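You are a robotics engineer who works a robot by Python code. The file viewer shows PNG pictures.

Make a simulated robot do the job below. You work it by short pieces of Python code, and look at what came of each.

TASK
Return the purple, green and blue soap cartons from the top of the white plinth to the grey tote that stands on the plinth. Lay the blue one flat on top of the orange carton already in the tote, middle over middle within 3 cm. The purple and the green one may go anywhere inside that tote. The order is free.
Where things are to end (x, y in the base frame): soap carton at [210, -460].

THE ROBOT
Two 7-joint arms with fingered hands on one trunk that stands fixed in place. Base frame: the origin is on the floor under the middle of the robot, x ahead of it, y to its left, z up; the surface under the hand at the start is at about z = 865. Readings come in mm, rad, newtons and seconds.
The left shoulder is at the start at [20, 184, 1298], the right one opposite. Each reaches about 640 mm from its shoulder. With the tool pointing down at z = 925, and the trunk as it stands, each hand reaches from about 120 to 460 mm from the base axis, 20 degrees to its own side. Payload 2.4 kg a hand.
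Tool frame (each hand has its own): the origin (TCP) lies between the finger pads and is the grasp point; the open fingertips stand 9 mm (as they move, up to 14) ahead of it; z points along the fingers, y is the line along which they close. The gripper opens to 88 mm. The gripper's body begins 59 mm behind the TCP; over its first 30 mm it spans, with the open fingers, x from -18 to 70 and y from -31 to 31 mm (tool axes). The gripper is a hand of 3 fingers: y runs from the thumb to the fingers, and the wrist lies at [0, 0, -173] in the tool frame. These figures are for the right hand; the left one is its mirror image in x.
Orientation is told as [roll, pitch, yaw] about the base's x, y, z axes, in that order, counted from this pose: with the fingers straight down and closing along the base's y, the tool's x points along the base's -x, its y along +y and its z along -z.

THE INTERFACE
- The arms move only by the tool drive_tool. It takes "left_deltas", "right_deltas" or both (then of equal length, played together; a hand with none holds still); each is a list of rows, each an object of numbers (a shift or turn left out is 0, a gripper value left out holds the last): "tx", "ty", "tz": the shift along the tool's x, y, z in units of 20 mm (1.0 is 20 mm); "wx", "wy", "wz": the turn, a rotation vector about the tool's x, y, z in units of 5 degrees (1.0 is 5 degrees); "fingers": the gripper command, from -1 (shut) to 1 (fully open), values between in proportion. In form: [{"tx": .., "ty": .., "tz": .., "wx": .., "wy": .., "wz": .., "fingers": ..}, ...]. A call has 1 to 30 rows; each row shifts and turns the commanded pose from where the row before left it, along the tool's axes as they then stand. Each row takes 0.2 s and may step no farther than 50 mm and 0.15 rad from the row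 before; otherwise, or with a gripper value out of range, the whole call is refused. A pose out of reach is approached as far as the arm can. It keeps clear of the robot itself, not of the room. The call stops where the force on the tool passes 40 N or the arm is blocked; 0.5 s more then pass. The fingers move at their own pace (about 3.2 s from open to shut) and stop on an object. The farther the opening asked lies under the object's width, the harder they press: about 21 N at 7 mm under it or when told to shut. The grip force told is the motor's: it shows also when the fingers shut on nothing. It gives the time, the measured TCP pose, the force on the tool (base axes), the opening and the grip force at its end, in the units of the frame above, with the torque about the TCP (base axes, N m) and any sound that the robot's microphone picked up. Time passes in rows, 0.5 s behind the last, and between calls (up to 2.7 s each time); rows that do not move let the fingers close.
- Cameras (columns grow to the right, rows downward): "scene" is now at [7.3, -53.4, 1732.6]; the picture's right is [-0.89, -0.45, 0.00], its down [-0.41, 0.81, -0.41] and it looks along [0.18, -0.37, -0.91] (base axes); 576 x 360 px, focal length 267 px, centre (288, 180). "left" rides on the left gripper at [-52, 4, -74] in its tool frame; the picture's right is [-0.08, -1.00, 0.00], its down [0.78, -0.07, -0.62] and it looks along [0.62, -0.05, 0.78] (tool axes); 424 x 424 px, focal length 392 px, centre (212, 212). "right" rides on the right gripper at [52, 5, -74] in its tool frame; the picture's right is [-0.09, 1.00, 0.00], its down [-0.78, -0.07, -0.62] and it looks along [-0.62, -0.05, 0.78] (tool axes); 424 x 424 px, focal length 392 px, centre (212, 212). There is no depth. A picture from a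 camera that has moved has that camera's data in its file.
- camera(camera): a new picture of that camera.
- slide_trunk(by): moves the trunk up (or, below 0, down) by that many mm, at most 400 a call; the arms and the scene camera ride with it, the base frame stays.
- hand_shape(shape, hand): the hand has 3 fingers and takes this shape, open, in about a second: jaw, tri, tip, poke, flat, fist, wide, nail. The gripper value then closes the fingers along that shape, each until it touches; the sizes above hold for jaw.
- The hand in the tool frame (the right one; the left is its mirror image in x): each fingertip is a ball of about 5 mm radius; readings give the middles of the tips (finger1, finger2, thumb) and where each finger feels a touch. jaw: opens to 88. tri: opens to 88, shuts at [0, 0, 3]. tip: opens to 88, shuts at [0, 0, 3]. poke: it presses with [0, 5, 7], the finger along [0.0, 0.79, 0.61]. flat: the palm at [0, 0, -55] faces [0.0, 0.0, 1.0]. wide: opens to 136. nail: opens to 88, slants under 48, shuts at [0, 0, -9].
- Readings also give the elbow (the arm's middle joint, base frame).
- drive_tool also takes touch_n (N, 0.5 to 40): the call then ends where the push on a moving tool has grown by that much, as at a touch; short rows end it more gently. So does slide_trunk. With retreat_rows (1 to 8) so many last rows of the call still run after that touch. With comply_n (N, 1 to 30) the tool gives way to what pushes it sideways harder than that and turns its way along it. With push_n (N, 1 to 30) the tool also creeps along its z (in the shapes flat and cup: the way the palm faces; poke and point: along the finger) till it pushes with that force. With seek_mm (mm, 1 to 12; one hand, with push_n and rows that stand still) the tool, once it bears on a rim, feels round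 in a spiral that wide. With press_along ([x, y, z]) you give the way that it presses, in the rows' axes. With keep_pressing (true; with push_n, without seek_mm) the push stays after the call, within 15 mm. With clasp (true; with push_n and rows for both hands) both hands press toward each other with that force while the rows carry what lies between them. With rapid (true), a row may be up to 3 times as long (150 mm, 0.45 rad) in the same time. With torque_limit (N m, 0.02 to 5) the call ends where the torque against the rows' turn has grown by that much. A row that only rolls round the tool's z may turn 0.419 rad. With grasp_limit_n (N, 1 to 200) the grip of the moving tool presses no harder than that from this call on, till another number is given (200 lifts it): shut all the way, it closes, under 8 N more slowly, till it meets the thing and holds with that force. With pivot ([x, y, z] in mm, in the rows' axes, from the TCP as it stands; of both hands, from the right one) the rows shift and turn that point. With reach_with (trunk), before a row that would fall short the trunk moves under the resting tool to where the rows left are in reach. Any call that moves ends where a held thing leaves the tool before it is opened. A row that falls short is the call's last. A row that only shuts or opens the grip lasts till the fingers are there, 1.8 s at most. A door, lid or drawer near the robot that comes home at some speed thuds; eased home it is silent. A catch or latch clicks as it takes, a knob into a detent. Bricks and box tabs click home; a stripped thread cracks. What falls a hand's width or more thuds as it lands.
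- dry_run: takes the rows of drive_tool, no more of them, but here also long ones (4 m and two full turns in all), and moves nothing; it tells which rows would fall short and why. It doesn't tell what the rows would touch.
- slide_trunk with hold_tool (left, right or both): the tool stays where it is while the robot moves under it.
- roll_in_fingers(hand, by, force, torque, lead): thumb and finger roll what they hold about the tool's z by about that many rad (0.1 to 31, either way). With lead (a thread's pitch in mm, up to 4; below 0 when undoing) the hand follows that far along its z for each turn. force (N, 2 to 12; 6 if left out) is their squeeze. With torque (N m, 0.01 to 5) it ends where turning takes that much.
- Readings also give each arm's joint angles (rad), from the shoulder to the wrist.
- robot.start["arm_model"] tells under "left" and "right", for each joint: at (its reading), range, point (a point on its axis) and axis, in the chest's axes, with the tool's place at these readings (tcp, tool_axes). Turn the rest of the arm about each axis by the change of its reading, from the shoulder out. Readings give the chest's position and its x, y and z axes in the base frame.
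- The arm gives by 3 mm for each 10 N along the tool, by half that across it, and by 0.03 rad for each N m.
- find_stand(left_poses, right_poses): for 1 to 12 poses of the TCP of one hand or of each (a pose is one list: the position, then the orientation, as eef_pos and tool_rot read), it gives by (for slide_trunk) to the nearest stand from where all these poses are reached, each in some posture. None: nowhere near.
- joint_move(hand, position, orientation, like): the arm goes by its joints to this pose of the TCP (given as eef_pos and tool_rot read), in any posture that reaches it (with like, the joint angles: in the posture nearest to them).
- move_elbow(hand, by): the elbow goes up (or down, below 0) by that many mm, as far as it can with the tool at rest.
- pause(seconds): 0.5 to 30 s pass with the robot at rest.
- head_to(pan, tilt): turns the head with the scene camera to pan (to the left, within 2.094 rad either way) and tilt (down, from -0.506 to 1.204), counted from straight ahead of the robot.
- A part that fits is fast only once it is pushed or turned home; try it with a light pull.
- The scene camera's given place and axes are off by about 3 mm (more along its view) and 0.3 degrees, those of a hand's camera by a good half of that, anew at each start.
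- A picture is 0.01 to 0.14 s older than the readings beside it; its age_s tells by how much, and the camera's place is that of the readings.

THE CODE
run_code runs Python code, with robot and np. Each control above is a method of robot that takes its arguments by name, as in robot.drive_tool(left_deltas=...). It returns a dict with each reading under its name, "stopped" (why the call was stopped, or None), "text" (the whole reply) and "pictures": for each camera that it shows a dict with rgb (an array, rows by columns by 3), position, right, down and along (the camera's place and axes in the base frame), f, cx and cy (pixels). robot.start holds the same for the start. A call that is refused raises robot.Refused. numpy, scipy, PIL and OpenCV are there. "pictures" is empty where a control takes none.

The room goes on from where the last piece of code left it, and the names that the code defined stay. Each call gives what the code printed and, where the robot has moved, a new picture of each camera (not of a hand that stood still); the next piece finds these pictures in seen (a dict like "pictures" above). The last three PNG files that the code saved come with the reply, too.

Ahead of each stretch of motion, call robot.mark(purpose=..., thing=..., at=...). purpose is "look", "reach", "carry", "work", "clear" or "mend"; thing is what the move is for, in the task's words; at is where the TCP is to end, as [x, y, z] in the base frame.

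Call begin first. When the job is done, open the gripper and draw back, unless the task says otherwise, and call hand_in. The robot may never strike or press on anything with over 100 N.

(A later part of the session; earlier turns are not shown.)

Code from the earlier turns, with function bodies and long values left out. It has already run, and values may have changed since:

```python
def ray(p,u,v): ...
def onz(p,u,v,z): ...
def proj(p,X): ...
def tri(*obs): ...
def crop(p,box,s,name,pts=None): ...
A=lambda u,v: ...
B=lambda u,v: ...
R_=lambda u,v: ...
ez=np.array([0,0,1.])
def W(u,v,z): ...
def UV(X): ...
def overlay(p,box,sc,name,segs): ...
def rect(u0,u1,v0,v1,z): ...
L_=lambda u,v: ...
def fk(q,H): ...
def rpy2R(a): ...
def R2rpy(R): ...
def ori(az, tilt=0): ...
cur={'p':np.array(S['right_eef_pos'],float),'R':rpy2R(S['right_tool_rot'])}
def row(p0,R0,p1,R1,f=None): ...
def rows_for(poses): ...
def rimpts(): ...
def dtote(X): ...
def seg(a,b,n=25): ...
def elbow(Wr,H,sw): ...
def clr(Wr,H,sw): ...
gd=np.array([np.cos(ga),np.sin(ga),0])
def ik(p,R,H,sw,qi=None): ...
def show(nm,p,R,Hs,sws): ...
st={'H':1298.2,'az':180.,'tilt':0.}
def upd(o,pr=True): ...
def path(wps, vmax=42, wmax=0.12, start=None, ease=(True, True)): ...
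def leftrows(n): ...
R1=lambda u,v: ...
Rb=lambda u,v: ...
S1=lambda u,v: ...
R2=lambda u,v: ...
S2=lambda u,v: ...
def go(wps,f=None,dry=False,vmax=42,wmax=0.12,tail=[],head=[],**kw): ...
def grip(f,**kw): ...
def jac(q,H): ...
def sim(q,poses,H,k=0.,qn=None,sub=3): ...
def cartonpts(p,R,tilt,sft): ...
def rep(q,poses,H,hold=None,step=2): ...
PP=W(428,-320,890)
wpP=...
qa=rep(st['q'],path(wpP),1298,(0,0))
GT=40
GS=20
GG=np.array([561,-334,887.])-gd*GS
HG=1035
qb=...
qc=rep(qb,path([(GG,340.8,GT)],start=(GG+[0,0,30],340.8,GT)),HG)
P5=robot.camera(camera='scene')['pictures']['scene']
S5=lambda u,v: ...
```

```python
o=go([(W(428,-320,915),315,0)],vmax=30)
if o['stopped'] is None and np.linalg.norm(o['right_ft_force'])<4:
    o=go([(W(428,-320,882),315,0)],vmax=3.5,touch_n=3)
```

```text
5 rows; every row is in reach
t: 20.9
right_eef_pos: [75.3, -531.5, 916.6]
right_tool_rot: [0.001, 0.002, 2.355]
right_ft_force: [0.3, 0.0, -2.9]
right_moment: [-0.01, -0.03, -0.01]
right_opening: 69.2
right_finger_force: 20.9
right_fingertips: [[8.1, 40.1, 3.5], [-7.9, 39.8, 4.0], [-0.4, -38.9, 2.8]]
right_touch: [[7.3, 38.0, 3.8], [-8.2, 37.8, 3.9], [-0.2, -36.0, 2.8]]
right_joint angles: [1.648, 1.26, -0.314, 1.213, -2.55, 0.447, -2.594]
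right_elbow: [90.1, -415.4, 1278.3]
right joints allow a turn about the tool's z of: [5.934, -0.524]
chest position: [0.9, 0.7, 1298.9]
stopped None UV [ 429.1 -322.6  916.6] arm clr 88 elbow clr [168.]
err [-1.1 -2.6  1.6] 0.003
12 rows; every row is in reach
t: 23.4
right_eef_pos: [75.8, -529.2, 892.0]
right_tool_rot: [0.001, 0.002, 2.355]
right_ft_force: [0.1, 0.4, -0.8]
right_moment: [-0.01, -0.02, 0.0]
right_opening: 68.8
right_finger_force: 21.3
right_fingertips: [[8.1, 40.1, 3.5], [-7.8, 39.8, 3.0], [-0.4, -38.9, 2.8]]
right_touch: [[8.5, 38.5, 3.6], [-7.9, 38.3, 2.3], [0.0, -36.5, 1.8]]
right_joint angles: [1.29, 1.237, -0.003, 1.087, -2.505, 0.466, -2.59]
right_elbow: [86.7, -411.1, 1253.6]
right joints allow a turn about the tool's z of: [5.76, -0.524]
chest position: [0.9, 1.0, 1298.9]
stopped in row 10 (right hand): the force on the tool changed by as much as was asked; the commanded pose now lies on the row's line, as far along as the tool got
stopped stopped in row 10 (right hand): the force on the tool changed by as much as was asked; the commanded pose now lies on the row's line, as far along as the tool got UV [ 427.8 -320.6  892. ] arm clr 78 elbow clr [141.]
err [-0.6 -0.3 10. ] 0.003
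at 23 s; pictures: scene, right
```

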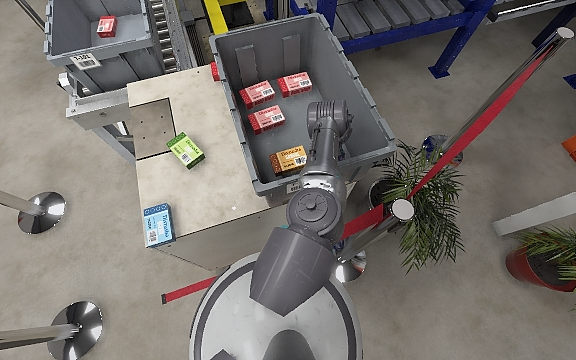

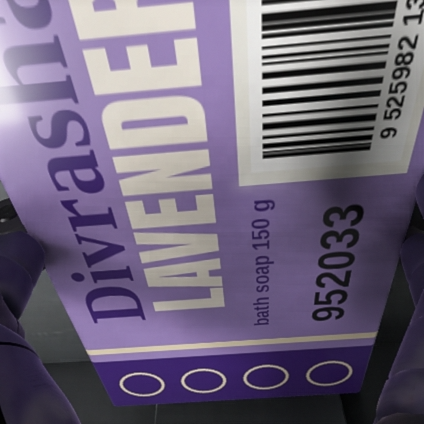

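```python
cur['p']=W(428,-320,892);cur['R']=ori(315)
GC=np.array([560,-333.3,887.])
def clrs(q,H):
    p,R,pts,ax=fk(q,H);fa=seg(pts[5]-ax[4]*221,pts[5]);ua=seg(pts[1],pts[1]+ax[2]*239)
    return np.round([dtote(ua).min(),dtote(pts[3])[0],dtote(fa).min(),dtote(pts[5])[0]])
for GT,GS in ((35,25),(40,15),(40,25),(45,15),(45,25)):
    GG=GC-gd*GS
    for H in (1010,1035,1060):
        out=[]
        for sw in (40,60,80):
            q=ik(GG,ori(341,GT),H,sw,qc);out.append(clrs(q,H)[:3].tolist())
        print(GT,GS,H,out,q.round(2).tolist())
GT,GS=40,22;GG=GC-gd*GS
for HT in (1270,):
  for sw in (45,70):
    q=ik(GG,ori(341,GT),1035,sw,qc);p0=GG+[0,0,HT-1035]
    GP=W(575,-290,892)
    print(HT,sw)
    rep(q,path([(W(570,40,1175),330,GT),(W(560,-150,1175),295,GT),(W(572,-280,1090),272,GT),(GP+[0,0,80],270,GT),(GP,270,GT)],start=(p0,341,GT)),HT,(GT,GS),3)
```

```text
35 25 1010 [[64.0, 73.0, 92.0], [78.0, 89.0, 112.0], [85.0, 97.0, 123.0]] [1.68, -0.18, -1.41, 0.9, -1.48, 0.97, -2.04]
35 25 1035 [[63.0, 75.0, 94.0], [78.0, 90.0, 113.0], [85.0, 98.0, 124.0]] [1.63, -0.18, -1.4, 0.91, -1.44, 0.92, -2.06]
35 25 1060 [[61.0, 76.0, 95.0], [76.0, 90.0, 114.0], [84.0, 97.0, 123.0]] [1.58, -0.17, -1.38, 0.89, -1.41, 0.87, -2.07]
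40 15 1010 [[65.0, 75.0, 94.0], [80.0, 91.0, 114.0], [87.0, 100.0, 125.0]] [1.67, -0.19, -1.4, 0.93, -1.4, 0.88, -2.1]
40 15 1035 [[64.0, 77.0, 96.0], [79.0, 92.0, 115.0], [87.0, 100.0, 126.0]] [1.61, -0.19, -1.39, 0.93, -1.36, 0.83, -2.12]
40 15 1060 [[62.0, 77.0, 97.0], [77.0, 91.0, 115.0], [85.0, 98.0, 124.0]] [1.56, -0.18, -1.38, 0.91, -1.33, 0.78, -2.14]
40 25 1010 [[72.0, 80.0, 99.0], [88.0, 100.0, 122.0], [96.0, 110.0, 133.0]] [1.68, -0.25, -1.4, 1.05, -1.36, 0.89, -2.17]
40 25 1035 [[70.0, 82.0, 101.0], [87.0, 100.0, 123.0], [95.0, 110.0, 133.0]] [1.62, -0.25, -1.39, 1.05, -1.31, 0.84, -2.2]
40 25 1060 [[68.0, 83.0, 103.0], [85.0, 100.0, 123.0], [94.0, 109.0, 132.0]] [1.57, -0.24, -1.37, 1.03, -1.27, 0.79, -2.22]
45 15 1010 [[72.0, 82.0, 100.0], [89.0, 101.0, 123.0], [96.0, 111.0, 132.0]] [1.66, -0.25, -1.4, 1.06, -1.26, 0.8, -2.24]
45 15 1035 [[70.0, 83.0, 102.0], [87.0, 101.0, 124.0], [96.0, 111.0, 132.0]] [1.6, -0.25, -1.38, 1.05, -1.21, 0.76, -2.27]
45 15 1060 [[68.0, 83.0, 103.0], [85.0, 100.0, 124.0], [94.0, 109.0, 132.0]] [1.55, -0.24, -1.37, 1.03, -1.16, 0.71, -2.29]
45 25 1010 [[78.0, 86.0, 105.0], [96.0, 108.0, 128.0], [104.0, 120.0, 128.0]] [1.66, -0.3, -1.39, 1.16, -1.22, 0.82, -2.3]
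45 25 1035 [[76.0, 88.0, 107.0], [94.0, 109.0, 128.0], [103.0, 120.0, 128.0]] [1.61, -0.3, -1.38, 1.15, -1.16, 0.77, -2.34]
45 25 1060 [[74.0, 88.0, 109.0], [92.0, 108.0, 128.0], [101.0, 118.0, 128.0]] [1.55, -0.29, -1.36, 1.13, -1.11, 0.73, -2.37]
1270 45
0 [ 606.  138. 1131.] e0 [1.95, -0.11, -0.77, 1.14, -1.83, 0.51, -2.26] ua,el,fa,wr,cam,tip [215. 243. 193. 193. 207. 115.]
3 [ 569.   38. 1175.] e0 [2.32, -0.12, -0.72, 1.7, -1.66, 0.4, -2.61] ua,el,fa,wr,cam,tip [220. 313. 198. 198. 178.  46.]
6 [ 559.  -75. 1175.] e0 [2.41, -0.02, -0.85, 1.9, -1.54, 0.3, -2.68] ua,el,fa,wr,cam,tip [220. 325. 194. 194. 167.  44.]
9 [ 562. -182. 1169.] e0 [2.32, 0.12, -1.05, 1.85, -1.67, 0.3, -2.39] ua,el,fa,wr,cam,tip [220. 307. 205. 205. 210.  85.]
12 [ 572. -279. 1095.] e0 [2.08, 0.46, -1.03, 1.6, -1.6, 0.21, -2.24] ua,el,fa,wr,cam,tip [209. 245. 188. 189. 152.  50.]
15 [ 575. -290.  970.] e0 [1.56, 0.59, -0.77, 1.27, -1.08, 0.17, -2.48] ua,el,fa,wr,cam,tip [155. 140. 113. 159. 115.  37.]
18 [ 575. -290.  892.] e0 [1.22, 0.76, -0.31, 0.86, -1.17, -0.06, -2.5] ua,el,fa,wr,cam,tip [107.  88. 101. 159. 115.  37.]
1270 70
0 [ 606.  138. 1131.] e0 [1.75, -0.25, -1.2, 1.14, -1.43, 0.77, -2.28] ua,el,fa,wr,cam,tip [203. 219. 193. 193. 207. 115.]
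3 [ 569.   38. 1175.] e0 [1.96, -0.36, -1.23, 1.7, -1.33, 0.86, -2.55] ua,el,fa,wr,cam,tip [220. 267. 198. 198. 178.  46.]
6 [ 559.  -75. 1175.] e0 [1.98, -0.26, -1.3, 1.9, -1.32, 0.81, -2.54] ua,el,fa,wr,cam,tip [219. 265. 194. 194. 167.  44.]
9 [ 562. -182. 1169.] e0 [1.94, -0.02, -1.38, 1.85, -1.4, 0.74, -2.36] ua,el,fa,wr,cam,tip [212. 245. 204. 205. 210.  85.]
12 [ 572. -279. 1095.] e0 [1.73, 0.31, -1.28, 1.6, -1.34, 0.59, -2.15] ua,el,fa,wr,cam,tip [180. 184. 162. 189. 152.  50.]
15 [ 575. -290.  970.] e0 [1.37, 0.45, -0.98, 1.27, -1.14, 0.39, -2.1] ua,el,fa,wr,cam,tip [113. 101.  81. 159. 115.  37.]
18 [ 575. -290.  892.] e0 [1.07, 0.55, -0.77, 0.86, -1.46, 0.21, -1.68] ua,el,fa,wr,cam,tip [ 64.  57.  55. 159. 115.  37.]
at 23 s; pictures: none, as the robot has not moved
```

```python
GT,GS=40,25;GG=GC-gd*GS;HG=1060
robot.mark(purpose='clear',thing='purple soap carton',at=W(432,-315,1040).tolist())
o=grip(1)
if o['right_opening']>84:
    robot.mark(purpose='reach',thing='green soap carton',at=GG.tolist())
    wp=[(W(428,-320,960),315,0),(W(440,-300,1110),315,0),(W(480,-190,1180),320,12),(W(550,0,1188),330,30),(GG+[0,0,1298-HG+60],341,GT)]
    rep(st['q'],path(wp),1298,None,4)
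    o=go(wp)
```

```text
t: 24.9
right_eef_pos: [75.9, -529.3, 891.7]
right_tool_rot: [0.001, 0.002, 2.355]
right_ft_force: [0.0, 0.4, -0.8]
right_mean force: [-0.03, 0.15, 0.04]
right_moment: [0.0, 0.01, 0.0]
right_opening: 87.6
right_finger_force: 0.1
right_fingertips: [[8.5, 48.8, 3.4], [-8.4, 49.0, 3.4], [-0.3, -50.1, 2.7]]
right_joint angles: [1.285, 1.237, 0.0, 1.086, -2.503, 0.468, -2.59]
right_elbow: [86.7, -411.1, 1253.6]
right joints allow a turn about the tool's z of: [5.76, -0.524]
chest position: [0.9, 1.0, 1298.9]
stopped None UV [ 427.9 -320.6  891.7] arm clr 78 elbow clr [141.]
0 [ 428. -320.  908.] e0 [1.55, 1.26, -0.22, 1.18, -2.56, 0.45, -2.58] ua,el,fa,wr,cam,tip [183. 160.  93.  93.  88.  37.]
4 [ 433. -312. 1060.] e0 [2.41, 0.85, -1.19, 1.63, -2.4, 0.66, -2.71] ua,el,fa,wr,cam,tip [237. 283. 156. 156.  99.  45.]
8 [ 469. -220. 1173.] e0 [2.53, 0.34, -1.21, 1.84, -2.35, 0.78, -2.59] ua,el,fa,wr,cam,tip [241. 357. 259. 259. 222. 123.]
12 [ 524.  -70. 1187.] e0 [2.48, 0.07, -0.84, 1.87, -2.1, 0.53, -2.5] ua,el,fa,wr,cam,tip [241. 362. 233. 233. 171.  67.]
16 [ 581.   80. 1187.] e0 [2.22, -0.07, -0.66, 1.45, -2.01, 0.46, -2.29] ua,el,fa,wr,cam,tip [241. 319. 227. 227. 209.  90.]
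19 [ 609.  149. 1185.] e0 [2.0, -0.08, -0.72, 1.04, -2.06, 0.55, -2.08] ua,el,fa,wr,cam,tip [240. 277. 243. 243. 251. 148.]
20 rows; every row is in reach
t: 29.3
right_eef_pos: [536.1, -325.1, 1183.7]
right_tool_rot: [0.002, 0.701, 2.808]
right_ft_force: [-0.5, -0.3, 0.6]
right_moment: [-0.01, 0.03, 0.02]
right_opening: 87.6
right_finger_force: 0.0
right_fingertips: [[8.5, 48.8, 3.4], [-8.4, 49.0, 3.4], [-0.3, -50.1, 2.7]]
right_joint angles: [1.99, -0.094, -0.749, 1.056, -2.016, 0.55, -2.1]
right_elbow: [244.9, -177.3, 1381.3]
right joints allow a turn about the tool's z of: [5.061, -1.222]
chest position: [1.0, 1.1, 1298.9]
stopped None UV [ 609.   149.2 1183.7] arm clr 235 elbow clr [277.]
err [-0.3 -0.  -1.3] 0.005
at 29 s; pictures: scene, right
```

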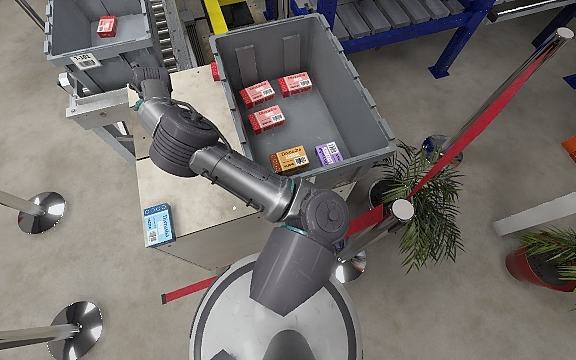

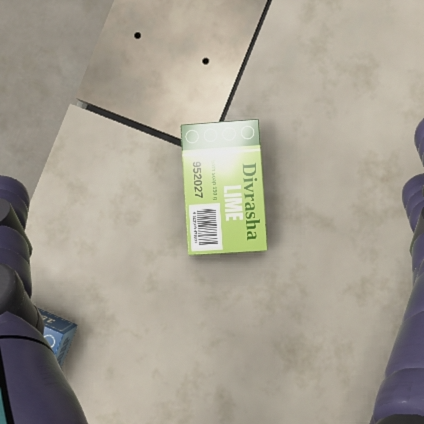

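```python
r6=seen['right'];s6=seen['scene']
c=np.array([onz(r6,u,v,903) for u,v in [(181,124.5),(258,119.5),(267,250),(188,254.5)]]);print(c,c.mean(0),np.linalg.norm(c-np.roll(c,1,0),axis=1))
d=c[0]+c[1]-c[2]-c[3];print(np.degrees(np.arctan2(d[1],d[0])))
def housing(q,H):
    _,_,pts,ax=fk(q,H);a=ax[3];b=np.cross(a,ez);b/=np.linalg.norm(b);c=np.cross(a,b)
    return round(dtote(np.array([pts[3]+a*h+44*(b*np.cos(t)+c*np.sin(t)) for h in (-44,-22,0,22,44) for t in np.linspace(0,6.28,24)])).min())
for H in (1060,1035):
    p0=cur['p']+[0,0,H-1298]
    q=sim(st['q'],path([(GG,341,GT)],start=(p0,341,GT)),H)[-1];print(H,clrs(q,H),housing(q,H),fk(q,H)[2][3])
for sw in (40,50,60,70):
    q=ik(GG+[0,0,60],ori(341,GT),1060,sw,st['q']);e=fk(q,1298.9)[2][3]
    q=sim(q,path([(GG,341,GT)],start=(GG+[0,0,60],341,GT)),1060)[-1];print(sw,e,clrs(q,1060),housing(q,1060))
crop(s6,(110,40,400,270),5,'b.png')
```

```text
[[ 632.  -318.8  903. ]
 [ 606.9 -387.9  903. ]
 [ 490.1 -347.2  903. ]
 [ 514.9 -276.8  903. ]] [ 561.  -332.6  903. ] [124.4  73.5 123.7  74.6]
-19.467479403631234
1060 [ 65.  79.  99. 133.] 17 [ 255.  -188.5 1110.8]
1035 [ 69.  80.  99. 133.] 18 [ 251.7 -184.3 1099.1]
40 [ 246.5 -180.8 1379.5] [ 64.  78.  98. 133.] 16
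50 [ 249.8 -170.  1368.1] [ 75.  89. 110. 133.] 28
60 [ 252.7 -161.2 1355. ] [ 83.  98. 121. 133.] 39
70 [ 255.  -154.8 1340.5] [ 90. 105. 128. 133.] 49
at 29 s; pictures: b.png
```

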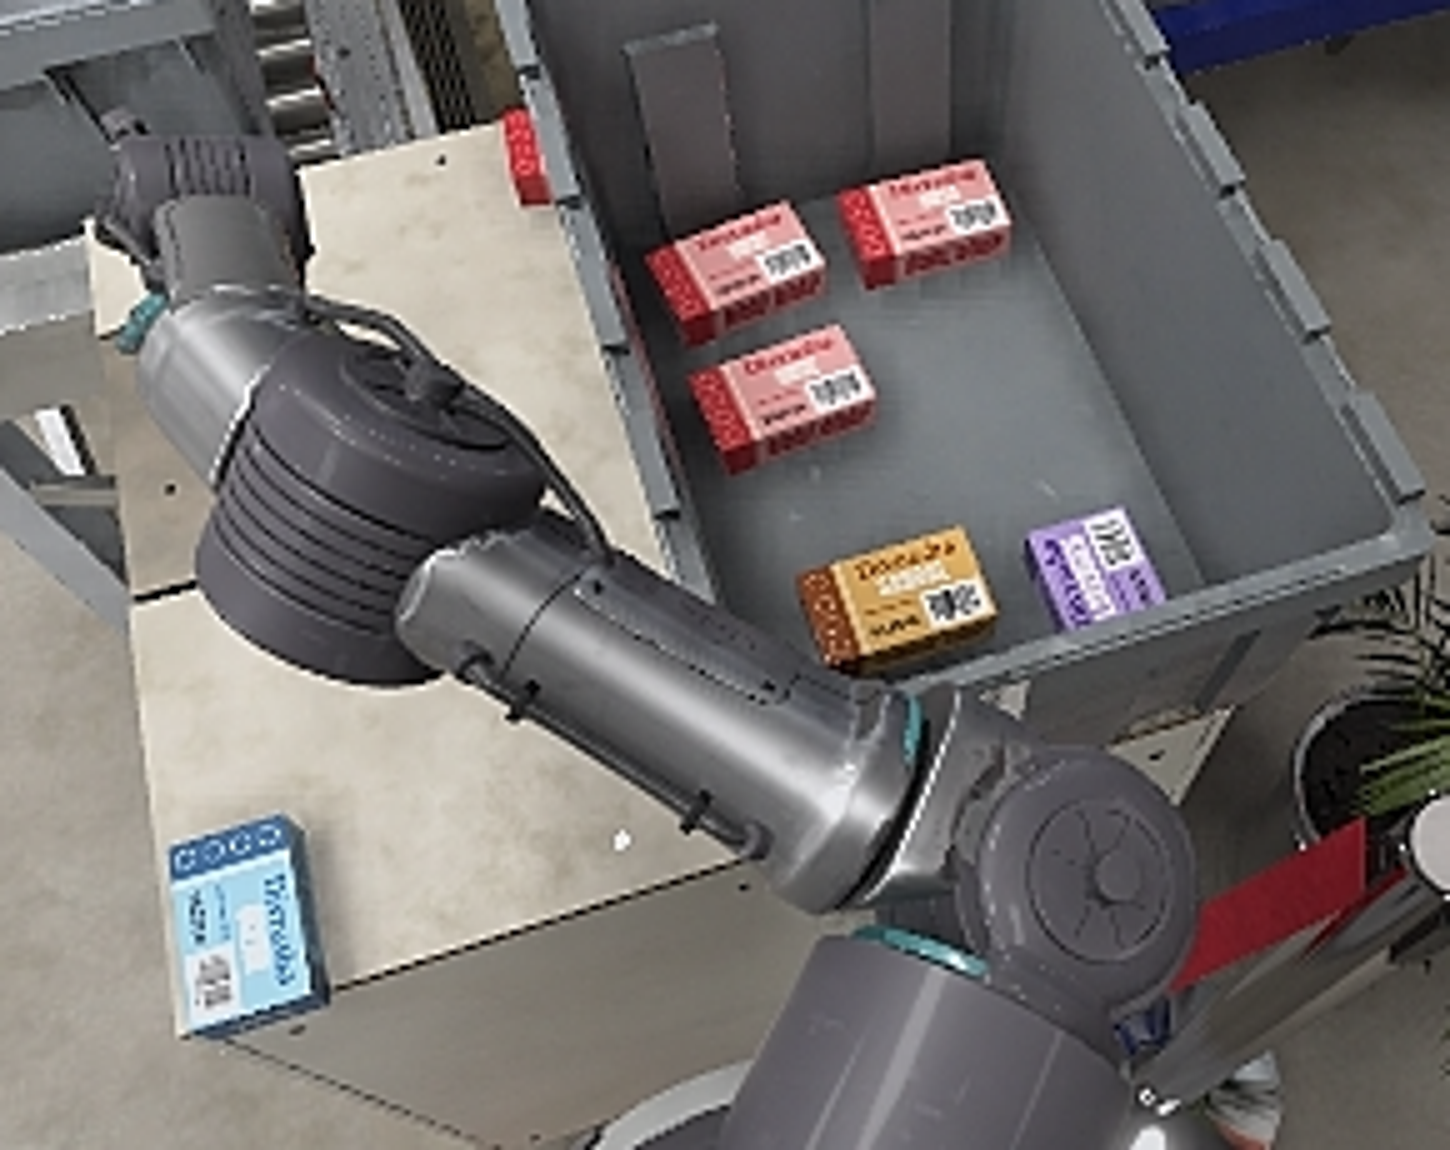

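```python
def keep(o,dz=0):
    p,R=cur['p']+[0,0,dz],cur['R'].copy();upd(o);print('err',cur['p']-p)
    if o['stopped'] is None and np.linalg.norm(cur['p']-p)<4:cur['p'],cur['R']=p,R
    return o
GC=np.array([560.7,-332.8,887.]);gd=np.array([np.cos(np.radians(-19.4)),np.sin(np.radians(-19.4)),0]);GG=GC-gd*GS
robot.mark(purpose='reach',thing='green soap carton',at=GG.tolist())
o=keep(robot.move_elbow(hand='right',by=-22))
hs=[housing(st['q'],H) for H in range(1060,1300,20)];print(hs,clrs(st['q'],1060))
if min(hs)>25:
    o=keep(robot.slide_trunk(by=-245),-245)
```

```text
t: 30.3
right_eef_pos: [536.0, -325.3, 1183.9]
right_tool_rot: [0.005, 0.702, 2.81]
right_ft_force: [-0.2, -0.3, 0.9]
right_moment: [-0.01, -0.01, -0.01]
right_opening: 87.6
right_finger_force: 0.1
right_fingertips: [[8.5, 48.8, 3.4], [-8.4, 49.0, 3.4], [-0.3, -50.1, 2.7]]
right_joint angles: [1.892, -0.178, -0.997, 1.058, -1.73, 0.682, -2.173]
right_elbow: [249.9, -165.0, 1360.3]
chest position: [-0.6, 0.3, 1297.7]
stopped None UV [ 609.   149.  1183.9] arm clr 229 elbow clr [264.]
err [-0.4 -0.2 -1.1]
[41, 53, 64, 74, 85, 96, 108, 121, 136, 153, 170, 187] [ 86.  96. 119. 132.]
t: 33.8
right_eef_pos: [535.0, -325.4, 939.9]
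right_tool_rot: [0.003, 0.702, 2.808]
right_ft_force: [0.1, -0.3, -0.4]
right_moment: [0.02, -0.01, 0.01]
right_opening: 87.6
right_finger_force: 0.2
right_fingertips: [[8.5, 48.8, 3.4], [-8.4, 49.0, 3.4], [-0.3, -50.1, 2.7]]
right_joint angles: [1.894, -0.182, -1.0, 1.063, -1.723, 0.686, -2.176]
right_elbow: [249.5, -161.7, 1116.0]
chest position: [0.2, 0.4, 1053.1]
stopped None UV [608.4 148.2 939.9] arm clr 72 elbow clr [97.]
err [-1.4 -0.3 -0.1]
at 34 s; pictures: scene, right, left
```

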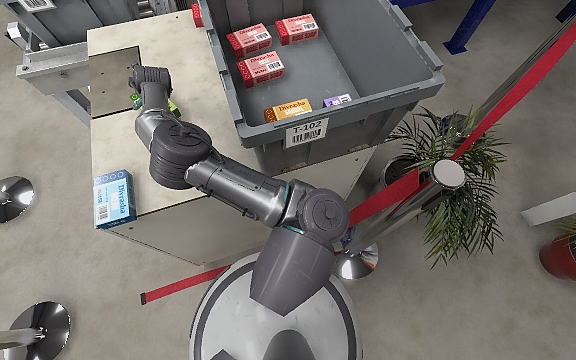

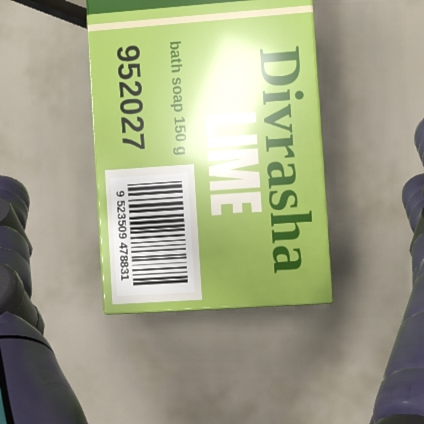

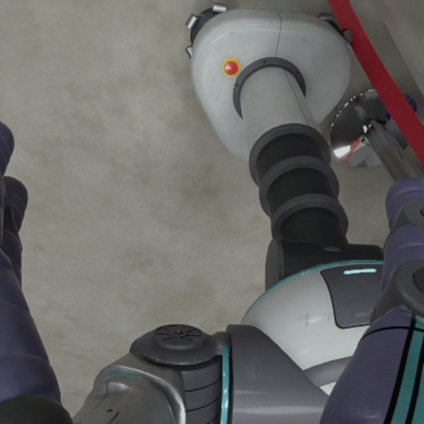

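```python
r7=seen['right'];s7=seen['scene']
c=np.array([onz(r7,u,v,903) for u,v in [(86,0),(312,0),(332.5,303),(104,314)]]);print(c,np.linalg.norm(c-np.roll(c,1,0),axis=1))
d=c[0]+c[1]-c[2]-c[3];d/=np.linalg.norm(d);gaz=np.degrees(np.arctan2(d[1],d[0]))+360
GG=(c[2]+c[3])/2+d*(61.5-GS);GG[2]=888.5;print(GG,gaz)
if np.linalg.norm((GG-cur['p'])[:2])<6:
    robot.mark(purpose='reach',thing='green soap carton',at=GG.tolist())
    o=go([(GG,gaz,GT)],vmax=22,touch_n=6)
```

```text
[[ 614.2 -310.9  903. ]
 [ 583.  -379.1  903. ]
 [ 490.6 -346.3  903. ]
 [ 515.2 -276.7  903. ]] [104.8  74.9  98.1  73.8]
[ 537.3 -323.5  888.5] 340.69779104413277
5 rows; every row is in reach
t: 36.4
right_eef_pos: [536.8, -324.8, 886.3]
right_tool_rot: [0.003, 0.702, 2.808]
right_ft_force: [0.9, 0.5, 2.0]
right_moment: [0.05, 0.04, 0.02]
right_opening: 87.6
right_finger_force: 0.1
right_fingertips: [[8.5, 48.8, 3.4], [-8.4, 49.0, 3.4], [0.7, -50.8, 1.5]]
right_touch: [-, [-8.7, 37.2, -24.1], [-1.4, -38.2, -18.4]]
right_joint angles: [1.787, -0.159, -0.935, 1.044, -1.639, 0.574, -2.251]
right_elbow: [258.5, -167.9, 1090.7]
right joints allow a turn about the tool's z of: [5.236, -0.698]
chest position: [0.1, 0.5, 1053.2]
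stopped None UV [609.2 149.9 886.3] arm clr 68 elbow clr [97.]
err [-0.5 -1.3 -2.2] 0.005
at 36 s; pictures: scene, right
```

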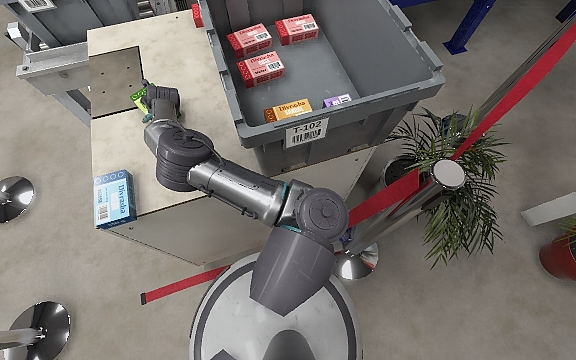

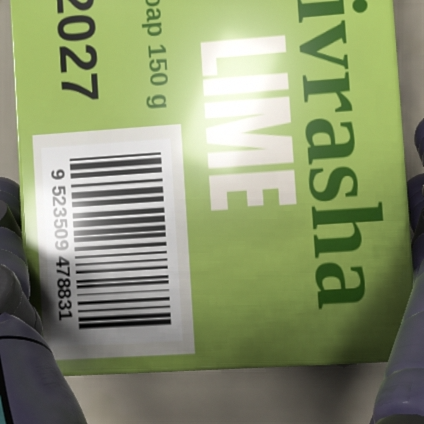

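```python
GG=GG+[0,0,4]
robot.mark(purpose='reach',thing='green soap carton',at=GG.tolist())
o=keep(robot.drive_tool(right_deltas=rows_for([(GG,cur['R'])])+[dict(fingers=-1)]),4)
```

```text
t: 38.0
right_eef_pos: [536.3, -323.9, 891.2]
right_tool_rot: [0.002, 0.7, 2.807]
right_ft_force: [0.2, 0.0, 0.9]
right_moment: [-0.03, 0.02, -0.04]
right_opening: 76.4
right_finger_force: 21.6
right_fingertips: [[8.0, 38.5, 3.6], [-7.3, 39.6, 5.1], [-0.5, -40.3, 4.9]]
right_touch: [[7.6, 37.0, 3.1], [-8.7, 37.6, -17.9], [-0.2, -37.4, -11.7]]
right_joint angles: [1.796, -0.162, -0.942, 1.045, -1.646, 0.583, -2.243]
right_elbow: [256.1, -168.0, 1090.6]
right joints allow a turn about the tool's z of: [5.236, -1.222]
chest position: [0.2, 0.5, 1053.2]
stopped None UV [608.3 150.2 891.2] arm clr 69 elbow clr [97.]
err [-1.  -0.4 -1.3]
at 38 s; pictures: scene, right
```

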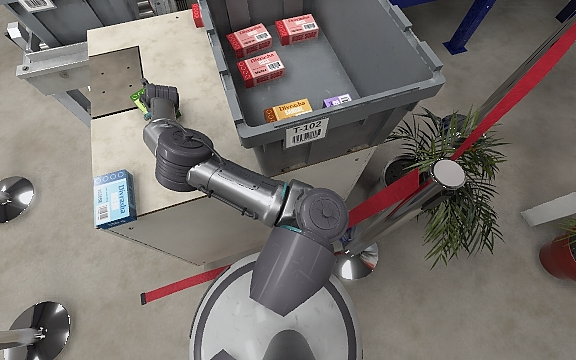

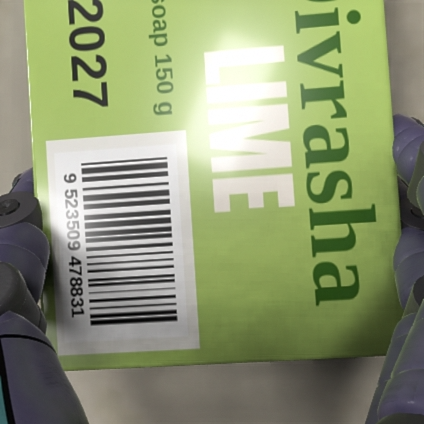

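```python
r8=seen['right']
GP=W(575,-290,898)
robot.mark(purpose='carry',thing='green soap carton',at=GP.tolist())
o=go([(GG+[0,0,45],gaz,GT)],vmax=18)
for HT in (1250,1280,1305):
  for GPc,azp in ((W(575,-290,898),270),(W(565,-282,898),262)):
    ps=path([(W(570,40,1185),330,GT),(W(560,-150,1180),295,GT),(GPc+W(-3,10,195),azp+2,GT),(GPc+[0,0,80],azp,GT),(GPc,azp,GT)],start=(cur['p']+[0,0,HT-1053],gaz,GT))
    q=sim(st['q'],ps,HT)[-1];print(HT,azp,q.round(2).tolist(),clrs(q,HT),housing(q,HT),np.linalg.norm(fk(q,HT)[0]-GPc).round())
```

```text
5 rows; every row is in reach
t: 39.3
right_eef_pos: [537.5, -325.2, 937.3]
right_tool_rot: [0.002, 0.7, 2.807]
right_ft_force: [-1.0, -0.8, -2.8]
right_moment: [0.01, 0.01, 0.0]
right_opening: 74.2
right_finger_force: 20.7
right_fingertips: [[8.1, 40.2, 3.7], [-7.3, 39.6, 5.1], [-0.3, -41.0, 4.0]]
right_touch: [[8.1, 36.4, 4.1], [-7.1, 37.4, -18.6], [0.1, -36.3, -11.8]]
right_joint angles: [1.88, -0.18, -1.005, 1.047, -1.724, 0.686, -2.164]
right_elbow: [251.6, -158.8, 1111.9]
right joints allow a turn about the tool's z of: [5.061, -0.873]
chest position: [0.3, 0.3, 1053.2]
stopped None UV [610.  150.1 937.3] arm clr 71 elbow clr [97.]
err [ 0.2 -1.7 -0.2] 0.003
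1250 270 [1.3, 0.62, -0.64, 1.04, -1.23, 0.12, -2.21] [ 89.  83.  72. 159.] 21 0.0
1250 262 [1.19, 0.45, -0.87, 1.06, -1.63, 0.26, -1.4] [ 57.  49.  34. 141.] 2 0.0
1280 270 [1.21, 0.81, -0.17, 0.83, -1.4, -0.12, -2.4] [118.  97. 107. 159.] 39 0.0
1280 262 [1.01, 0.46, -0.93, 0.86, -1.74, 0.31, -1.1] [ 53.  50.  38. 141.] 2 0.0
1305 270 [0.95, 0.86, 0.22, 0.56, -1.19, -0.24, -2.81] [108.  82.  93. 159.] 30 0.0
1305 262 [0.82, 0.49, -1.03, 0.61, -1.85, 0.38, -0.75] [ 48.  46.  43. 141.] 4 0.0
at 39 s; pictures: scene, right
```

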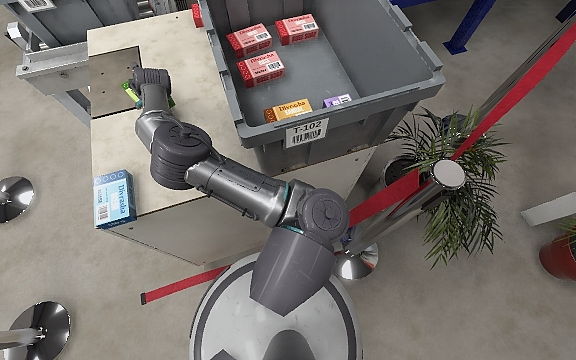

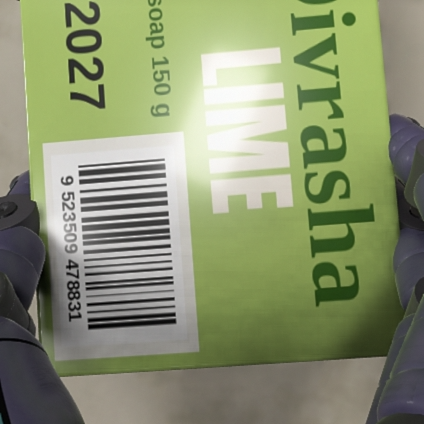

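```python
def wpG(GPc,azp,low=True):
    w=[(W(570,40,1188),330,GT),(W(560,-150,1180),(330+azp)/2-5,GT),(GPc+W(-3,10,195),azp+2,GT),(GPc+[0,0,90],azp,GT)]
    return w+[(GPc,azp,GT)] if low else w
for HT in (1240,1260,1280):
  for GPc,azp in ((W(570,-290,898),272),(W(565,-295,898),277),(W(562,-300,898),283),(W(560,-305,898),290)):
    ps=path(wpG(GPc,azp),start=(cur['p']+[0,0,HT-1053],gaz,GT))
    Q=sim(st['q'],ps,HT);q=Q[-1];print(HT,azp,q.round(2).tolist(),clrs(q,HT),housing(q,HT),np.linalg.norm(fk(q,HT)[0]-GPc).round(),'minq7',Q[:,6].min().round(2))
```

```text
1240 272 [1.31, 0.56, -0.75, 1.15, -0.94, 0.23, -2.44] [ 76.  68.  58. 162.] 13 0.0 minq7 -2.49
1240 277 [1.3, 0.56, -0.77, 1.21, -0.7, 0.34, -2.74] [ 75.  68.  59. 153.] 14 0.0 minq7 -2.76
1240 283 [1.31, 0.6, -0.74, 1.24, -0.59, 0.44, -2.99] [ 80.  76.  68. 144.] 17 0.0 minq7 -2.99
1240 290 [1.23, 0.59, -0.82, 1.25, -0.56, 0.61, -2.99] [ 64.  65.  56. 135.] 6 0.0 minq7 -2.99
1260 272 [1.23, 0.59, -0.67, 1.04, -0.97, 0.18, -2.41] [ 85.  79.  68. 162.] 17 0.0 minq7 -2.57
1260 277 [1.21, 0.58, -0.71, 1.1, -0.69, 0.3, -2.71] [ 80.  75.  65. 153.] 15 0.0 minq7 -2.75
1260 283 [1.22, 0.61, -0.69, 1.14, -0.56, 0.4, -2.97] [ 85.  78.  74. 144.] 16 0.0 minq7 -2.99
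1260 290 [1.14, 0.6, -0.76, 1.15, -0.52, 0.57, -2.99] [ 71.  65.  64. 135.] 5 0.0 minq7 -2.99
1280 272 [1.16, 0.65, -0.53, 0.91, -1.04, 0.09, -2.4] [100.  84.  84. 162.] 22 0.0 minq7 -2.66
1280 277 [1.12, 0.6, -0.64, 0.98, -0.7, 0.24, -2.69] [ 87.  76.  74. 153.] 15 0.0 minq7 -2.75
1280 283 [1.12, 0.63, -0.63, 1.02, -0.54, 0.36, -2.95] [ 91.  77.  81. 144.] 16 0.0 minq7 -2.99
1280 290 [1.04, 0.61, -0.71, 1.03, -0.49, 0.51, -2.97] [ 77.  65.  73. 135.] 6 0.0 minq7 -2.99
at 39 s; pictures: none, as the robot has not moved
```

```python
for HT in (1255,1280):
 for sw in (25,35):
  p0=cur['p']+[0,0,HT-1053];qs=ik(p0,cur['R'],HT,sw,st['q']);print('elbow rise',(fk(qs,HT)[2][3]-fk(st['q'],HT)[2][3]))
  for GPc,azp in ((W(570,-290,898),272),(W(565,-295,898),277)):
    ps=path(wpG(GPc,azp),start=(p0,gaz,GT))
    Q=sim(qs,ps,HT);q=Q[-1];print(HT,sw,azp,q.round(2).tolist(),clrs(q,HT),housing(q,HT),np.linalg.norm(fk(q,HT)[0]-GPc).round(),'minq7',Q[:,6].min().round(2),'maxdq',np.abs(np.diff(Q,axis=0)).max().round(2))
```

```text
elbow rise [-10.2 -36.3  32. ]
1255 25 272 [1.45, 0.88, -0.22, 1.07, -2.19, -0.19, -1.79] [127. 113. 116. 162.] 60 0.0 minq7 -2.06 maxdq 0.23
1255 25 277 [1.51, 1.08, 0.01, 1.13, -2.44, -0.32, -1.93] [136. 118. 111. 153.] 72 0.0 minq7 -2.06 maxdq 0.27
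elbow rise [ -6.5 -23.   24. ]
1255 35 272 [1.47, 0.98, -0.05, 1.07, -2.11, -0.28, -2.05] [131. 115. 116. 162.] 70 0.0 minq7 -2.32 maxdq 0.26
1255 35 277 [1.49, 1.17, 0.19, 1.13, -2.39, -0.39, -2.15] [135. 115. 106. 153.] 63 0.0 minq7 -2.33 maxdq 0.37
elbow rise [-10.2 -36.3  32. ]
1280 25 272 [1.25, 0.82, -0.18, 0.91, -2.01, -0.12, -1.84] [123. 103. 109. 162.] 46 0.0 minq7 -2.09 maxdq 0.27
1280 25 277 [1.28, 1.03, 0.15, 0.98, -2.4, -0.27, -1.9] [136. 113. 108. 153.] 69 0.0 minq7 -2.1 maxdq 0.35
elbow rise [ -6.5 -23.   24. ]
1280 35 272 [1.26, 0.93, 0.05, 0.91, -1.97, -0.23, -2.12] [130. 108. 111. 162.] 59 0.0 minq7 -2.42 maxdq 0.32
1280 35 277 [1.24, 1.09, 0.31, 0.98, -2.36, -0.32, -2.08] [136. 112. 105. 153.] 64 0.0 minq7 -2.42 maxdq 0.49
at 39 s; pictures: none, as the robot has not moved
```

```python
GP=W(570,-290,898)
robot.mark(purpose='carry',thing='green soap carton',at=GP.tolist())
o=keep(robot.slide_trunk(by=202),202)
assert o['stopped'] is None and o['right_opening']>66
o=keep(robot.move_elbow(hand='right',by=28))
q=rep(st['q'],path(wpG(GP,272)),st['H'],(GT,GS),3);print(housing(q,st['H']))
if housing(q,st['H'])>30 and o['stopped'] is None:
    o=go(wpG(GP,272,False),vmax=38)
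```

```text
t: 42.3
right_eef_pos: [538.1, -324.1, 1138.6]
right_tool_rot: [0.002, 0.7, 2.807]
right_ft_force: [0.2, -0.2, -1.7]
right_moment: [0.04, 0.05, -0.02]
right_opening: 74.2
right_finger_force: 21.1
right_fingertips: [[8.1, 40.2, 3.7], [-7.3, 39.6, 5.1], [-0.3, -41.0, 4.0]]
right_touch: [[8.6, 35.6, 3.9], [-8.2, 36.3, -18.6], [0.2, -36.7, -13.0]]
right_joint angles: [1.876, -0.178, -1.002, 1.045, -1.724, 0.682, -2.162]
right_elbow: [253.2, -165.4, 1314.7]
chest position: [0.1, 0.3, 1256.6]
stopped None UV [ 609.7  151.3 1138.6] arm clr 191 elbow clr [223.]
err [ 0.8 -0.6 -0.9]
t: 43.2
right_eef_pos: [537.4, -324.5, 1137.3]
right_tool_rot: [0.002, 0.7, 2.807]
right_ft_force: [-0.4, 0.0, -1.5]
right_moment: [-0.03, 0.03, -0.03]
right_opening: 74.1
right_finger_force: 20.8
right_fingertips: [[8.1, 40.2, 3.7], [-7.3, 39.6, 5.1], [-0.3, -41.0, 4.0]]
right_touch: [[7.1, 36.4, 4.3], [-8.3, 36.9, -17.5], [-0.7, -36.4, -13.6]]
right_joint angles: [2.005, -0.068, -0.681, 1.049, -2.112, 0.513, -2.058]
right_elbow: [247.8, -180.8, 1338.6]
chest position: [0.4, -0.2, 1256.0]
stopped None UV [ 609.5  150.5 1137.3] arm clr 197 elbow clr [237.]
err [ 0.1 -1.  -2.2]
0 [ 603.  138. 1148.] e0 [2.07, -0.08, -0.66, 1.15, -2.1, 0.49, -2.11] ua,el,fa,wr,cam,tip [209. 251. 207. 207. 218. 118.]
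3 [ 569.   38. 1188.] e0 [2.44, -0.05, -0.64, 1.67, -2.04, 0.34, -2.33] ua,el,fa,wr,cam,tip [210. 317. 211. 211. 190.  59.]
6 [ 559.  -75. 1185.] e0 [2.53, 0.02, -0.8, 1.88, -1.99, 0.23, -2.33] ua,el,fa,wr,cam,tip [210. 330. 204. 204. 177.  54.]
9 [ 561. -185. 1171.] e0 [2.45, 0.15, -1.02, 1.84, -1.96, 0.23, -2.2] ua,el,fa,wr,cam,tip [210. 312. 208. 208. 214.  89.]
12 [ 567. -279. 1097.] e0 [2.31, 0.52, -0.98, 1.65, -1.88, 0.06, -2.19] ua,el,fa,wr,cam,tip [206. 265. 193. 193. 153.  49.]
15 [ 570. -290.  975.] e0 [2.07, 0.99, -0.45, 1.39, -2.12, -0.34, -2.17] ua,el,fa,wr,cam,tip [179. 187. 147. 162. 115.  37.]
18 [ 570. -290.  898.] e0 [1.47, 1.0, -0.02, 1.06, -2.11, -0.29, -2.09] ua,el,fa,wr,cam,tip [132. 115. 115. 162. 115.  37.]
71
18 rows; every row is in reach
t: 47.3
right_eef_pos: [198.3, -610.8, 988.8]
right_tool_rot: [-0.001, 0.701, 1.608]
right_ft_force: [0.7, -0.7, -2.0]
right_moment: [0.03, 0.01, 0.0]
right_opening: 73.9
right_finger_force: 21.3
right_fingertips: [[7.4, 37.9, 4.6], [-7.7, 38.7, 5.6], [-0.2, -42.5, 4.0]]
right_touch: [[7.8, 35.8, 3.9], [-7.8, 35.9, -18.2], [-0.3, -37.5, -13.3]]
right_joint angles: [2.114, 0.934, -0.541, 1.424, -2.149, -0.293, -2.096]
right_elbow: [142.8, -386.9, 1305.4]
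right joints allow a turn about the tool's z of: [5.76, -1.92]
chest position: [0.8, -0.4, 1256.0]
stopped None UV [ 572.1 -291.7  988.8] arm clr 142 elbow clr [197.]
err [ 0.3 -2.7  0.8] 0.004
at 47 s; pictures: scene, right, left
```

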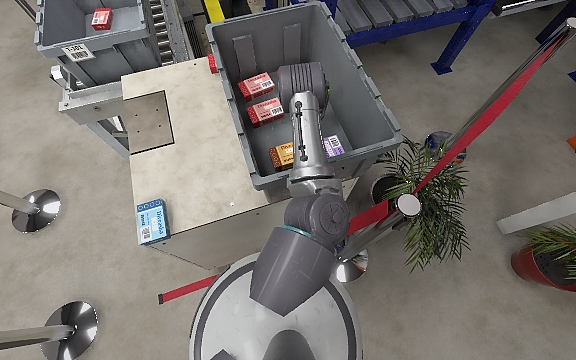

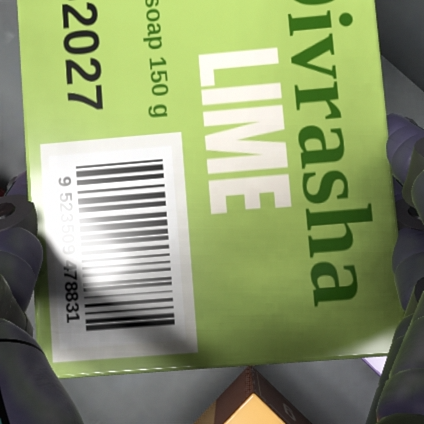

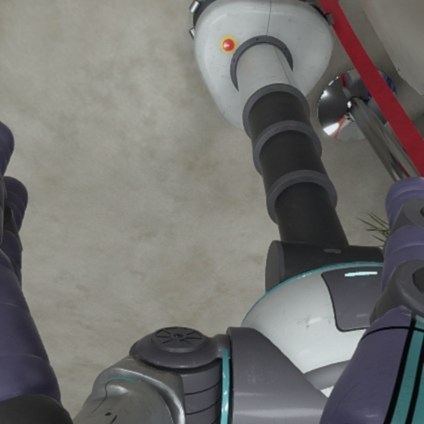

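```python
r9=seen['right']
X,e=tri((r9,254,395),S1(912,726));print('orange corner',UV(X),e,UV(onz(r9,254,395,908)),UV(onz(r9,251,367,874)))
o=go([(GP+[0,0,22],272,GT)],vmax=28)
if o['stopped'] is None and np.linalg.norm(o['right_ft_force'])<4:
    o=go([(GP+[0,0,-8],272,GT)],vmax=3.5,touch_n=3)
```

```text
orange corner [ 506.8 -241.2  909. ] [1.2, 1.2] [ 505.9 -241.9  908. ] [ 505.4 -241.7  874. ]
5 rows; every row is in reach
t: 48.7
right_eef_pos: [197.6, -608.9, 919.9]
right_tool_rot: [-0.002, 0.699, 1.6]
right_ft_force: [-0.1, -0.8, -2.0]
right_moment: [0.03, -0.02, 0.01]
right_opening: 73.9
right_finger_force: 20.9
right_fingertips: [[7.4, 37.9, 4.6], [-7.7, 38.7, 5.6], [-0.2, -42.5, 4.0]]
right_touch: [[7.4, 36.2, 3.8], [-7.6, 35.7, -18.0], [-0.4, -37.5, -11.7]]
right_joint angles: [1.641, 0.995, -0.173, 1.171, -2.161, -0.297, -2.032]
right_elbow: [147.3, -386.3, 1240.0]
right joints allow a turn about the tool's z of: [5.585, -2.094]
chest position: [0.8, -0.4, 1255.9]
stopped None UV [ 570.3 -290.8  919.9] arm clr 110 elbow clr [137.]
err [-0.4 -0.8 -0.1] 0.005
11 rows; every row is in reach
t: 51.2
right_eef_pos: [198.4, -607.7, 897.1]
right_tool_rot: [0.002, 0.703, 1.603]
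right_ft_force: [0.1, 0.8, -0.8]
right_moment: [0.02, 0.07, 0.01]
right_opening: 73.4
right_finger_force: 21.1
right_fingertips: [[7.4, 37.9, 4.6], [-7.7, 38.7, 5.6], [-0.2, -42.5, 4.0]]
right_touch: [[8.0, 35.1, 3.9], [-7.5, 35.9, -17.6], [0.0, -38.5, -13.5]]
right_joint angles: [1.45, 0.953, -0.087, 1.056, -2.11, -0.257, -2.0]
right_elbow: [153.2, -380.7, 1214.6]
right joints allow a turn about the tool's z of: [5.585, -2.094]
chest position: [0.7, -0.1, 1255.9]
stopped in row 10 (right hand): the force on the tool changed by as much as was asked; the commanded pose now lies on the row's line, as far along as the tool got
stopped stopped in row 10 (right hand): the force on the tool changed by as much as was asked; the commanded pose now lies on the row's line, as far along as the tool got UV [ 570.  -289.4  897.1] arm clr 97 elbow clr [113.]
err [0.4 0.4 7.1] 0.006
at 51 s; pictures: scene, right
```

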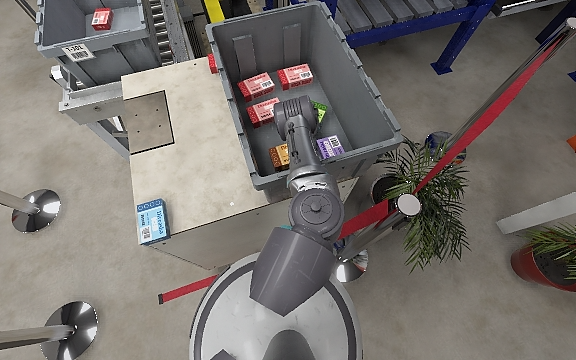

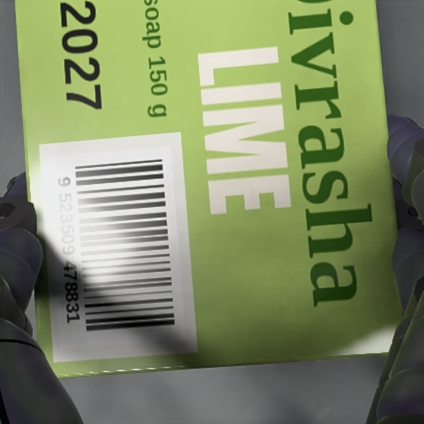

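```python
cur['p']=GP+[0,0,-1];cur['R']=ori(272,GT)
BT,BS=8,14;HB=1090
BG=W(382.5-BS,287,886);BP=W(471.5,-180+BS,926)
dz=st['H']-HB
wpB=[(GP+[0,0,60],272,GT),(W(555,-265,1095),274,34),(W(520,-140,1175),284,24),(W(465,40,1175),298,15),(BG+[0,0,dz+55],315,BT)]
q=rep(st['q'],path(wpB),st['H'],None,2)
q=rep(q,path([(BG,315,BT)],start=(BG+[0,0,55],315,BT)),HB);print(housing(q,HB))
def wpBP(BP,az=225):return [(W(400,170,1170),298,BT),(W(440,20,1185),268,BT),(W(468,-140,1165),232,BT),(BP+[0,0,140],az,BT),(BP+[0,0,70],az,BT)]
for HT in (1256,1298):
    q2=rep(q,path(wpBP(BP)+[(BP,225,BT)],start=(BG+[0,0,HT-HB+30],315,BT)),HT,(BT,BS));print(housing(q2,HT))
```

```text
0 [ 570. -290.  913.] e0 [1.59, 0.98, -0.15, 1.15, -2.16, -0.28, -2.02] ua,el,fa,wr,cam,tip [144. 131. 124. 162. 115.  78.]
2 [ 569. -289.  987.] e0 [2.1, 0.91, -0.55, 1.43, -2.12, -0.27, -2.1] ua,el,fa,wr,cam,tip [184. 198. 152. 162. 115.  79.]
4 [ 560. -274. 1067.] e0 [2.21, 0.55, -0.95, 1.62, -1.89, 0.12, -2.11] ua,el,fa,wr,cam,tip [201. 248. 181. 181. 138.  93.]
6 [ 544. -233. 1134.] e0 [2.23, 0.24, -1.17, 1.74, -2.03, 0.49, -1.92] ua,el,fa,wr,cam,tip [208. 274. 211. 211. 202. 134.]
8 [ 526. -162. 1172.] e0 [2.27, -0.01, -1.21, 1.8, -2.14, 0.72, -1.79] ua,el,fa,wr,cam,tip [210. 291. 225. 225. 205.  82.]
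10 [ 504.  -84. 1175.] e0 [2.27, -0.22, -1.13, 1.84, -2.16, 0.84, -1.69] ua,el,fa,wr,cam,tip [210. 300. 223. 223. 166.  53.]
12 [ 480.   -7. 1174.] e2 [2.27, -0.39, -1.04, 1.8, -2.17, 0.97, -1.56] ua,el,fa,wr,cam,tip [210. 307. 230. 230. 153.  52.]
14 [ 458.   62. 1169.] e12 [2.38, -0.39, -0.76, 1.69, -2.36, 0.97, -1.29] ua,el,fa,wr,cam,tip [210. 321. 246. 246. 160.  61.]
16 [ 430.  144. 1159.] e6 [2.39, -0.39, -0.47, 1.49, -2.57, 0.97, -1.0] ua,el,fa,wr,cam,tip [210. 321. 280. 280. 206. 125.]
18 [ 402.  217. 1136.] e7 [2.25, -0.39, -0.29, 1.19, -2.73, 1.03, -0.76] ua,el,fa,wr,cam,tip [210. 299. 304. 316. 261. 194.]
20 [ 380.  273. 1113.] e8 [2.03, -0.39, -0.22, 0.81, -2.85, 1.16, -0.58] ua,el,fa,wr,cam,tip [210. 264. 289. 348. 307. 249.]
21 [ 378.  282. 1108.] e11 [1.96, -0.39, -0.24, 0.69, -2.85, 1.21, -0.56] ua,el,fa,wr,cam,tip [210. 252. 278. 354. 315. 258.]
0 [380. 281. 926.] e13 [1.93, -0.39, -0.25, 0.7, -2.85, 1.17, -0.56] ua,el,fa,wr,cam,tip [120. 152. 170. 311. 305. 257.]
2 [381. 280. 887.] e15 [1.83, -0.39, -0.27, 0.68, -2.85, 1.09, -0.54] ua,el,fa,wr,cam,tip [117. 150. 166. 311. 303. 256.]
88
0 [ 380.  271. 1095.] e10 [2.0, -0.39, -0.22, 0.83, -2.85, 1.11, -0.57] ua,el,fa,wr,cam,tip [210. 259. 283. 338. 300. 247.]
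2 [ 386.  222. 1144.] e0 [2.3, -0.37, -0.18, 1.2, -2.84, 1.06, -0.6] ua,el,fa,wr,cam,tip [210. 306. 312. 327. 265. 197.]
4 [ 406.  147. 1174.] e0 [2.5, -0.3, -0.26, 1.49, -2.83, 1.01, -0.61] ua,el,fa,wr,cam,tip [210. 334. 298. 298. 210. 125.]
6 [ 425.   78. 1182.] e0 [2.58, -0.22, -0.39, 1.67, -2.83, 0.97, -0.57] ua,el,fa,wr,cam,tip [210. 345. 270. 270. 169.  63.]
8 [ 441.   13. 1185.] e0 [2.62, -0.15, -0.54, 1.76, -2.84, 0.95, -0.53] ua,el,fa,wr,cam,tip [210. 347. 251. 251. 155.  54.]
10 [ 454.  -50. 1182.] e0 [2.62, -0.05, -0.71, 1.81, -2.85, 0.92, -0.49] ua,el,fa,wr,cam,tip [210. 345. 240. 240. 162.  51.]
12 [ 464. -111. 1174.] e0 [2.6, 0.06, -0.86, 1.8, -2.85, 0.91, -0.44] ua,el,fa,wr,cam,tip [210. 338. 234. 234. 187.  43.]
14 [ 470. -157. 1130.] e0 [2.5, 0.23, -0.93, 1.79, -2.8, 0.79, -0.39] ua,el,fa,wr,cam,tip [210. 316. 204. 204. 175.  55.]
16 [ 471. -166. 1047.] e0 [2.31, 0.41, -0.8, 1.78, -2.73, 0.55, -0.39] ua,el,fa,wr,cam,tip [208. 273. 137. 137. 144.  66.]
18 [ 471. -166.  965.] e0 [2.05, 0.56, -0.6, 1.66, -2.69, 0.38, -0.39] ua,el,fa,wr,cam,tip [192. 216.  93.  93. 143.  66.]
20 [ 472. -166.  926.] e0 [1.89, 0.62, -0.49, 1.56, -2.67, 0.33, -0.38] ua,el,fa,wr,cam,tip [178. 183.  82.  90. 143.  66.]
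125
0 [ 381.  268. 1132.] e10 [2.0, -0.39, -0.22, 0.86, -2.85, 1.09, -0.57] ua,el,fa,wr,cam,tip [241. 295. 316. 354. 307. 244.]
2 [ 390.  208. 1160.] e0 [2.28, -0.36, -0.18, 1.3, -2.83, 0.94, -0.6] ua,el,fa,wr,cam,tip [241. 340. 326. 327. 258. 184.]
4 [ 410.  132. 1176.] e0 [2.44, -0.28, -0.26, 1.6, -2.81, 0.86, -0.6] ua,el,fa,wr,cam,tip [241. 363. 291. 291. 199. 109.]
6 [ 429.   66. 1183.] e0 [2.51, -0.2, -0.39, 1.75, -2.8, 0.82, -0.58] ua,el,fa,wr,cam,tip [241. 372. 266. 266. 164.  57.]
8 [ 443.    4. 1185.] e0 [2.53, -0.11, -0.54, 1.84, -2.79, 0.79, -0.54] ua,el,fa,wr,cam,tip [241. 374. 248. 248. 155.  54.]
10 [ 455.  -57. 1182.] e0 [2.53, -0.0, -0.69, 1.87, -2.79, 0.77, -0.51] ua,el,fa,wr,cam,tip [241. 371. 239. 239. 164.  51.]
12 [ 464. -116. 1173.] e0 [2.5, 0.12, -0.84, 1.85, -2.78, 0.76, -0.47] ua,el,fa,wr,cam,tip [241. 363. 234. 234. 190.  43.]
14 [ 470. -158. 1124.] e0 [2.39, 0.3, -0.86, 1.81, -2.72, 0.64, -0.43] ua,el,fa,wr,cam,tip [241. 335. 199. 199. 172.  57.]
16 [ 471. -166. 1043.] e0 [2.17, 0.48, -0.7, 1.73, -2.66, 0.45, -0.43] ua,el,fa,wr,cam,tip [237. 284. 135. 135. 143.  66.]
18 [ 471. -166.  964.] e0 [1.87, 0.61, -0.49, 1.54, -2.62, 0.33, -0.42] ua,el,fa,wr,cam,tip [216. 220.  92.  92. 143.  66.]
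20 [ 471. -166.  926.] e0 [1.68, 0.64, -0.37, 1.41, -2.6, 0.32, -0.41] ua,el,fa,wr,cam,tip [198. 185.  82.  90. 143.  66.]
126
at 51 s; pictures: none, as the robot has not moved
```

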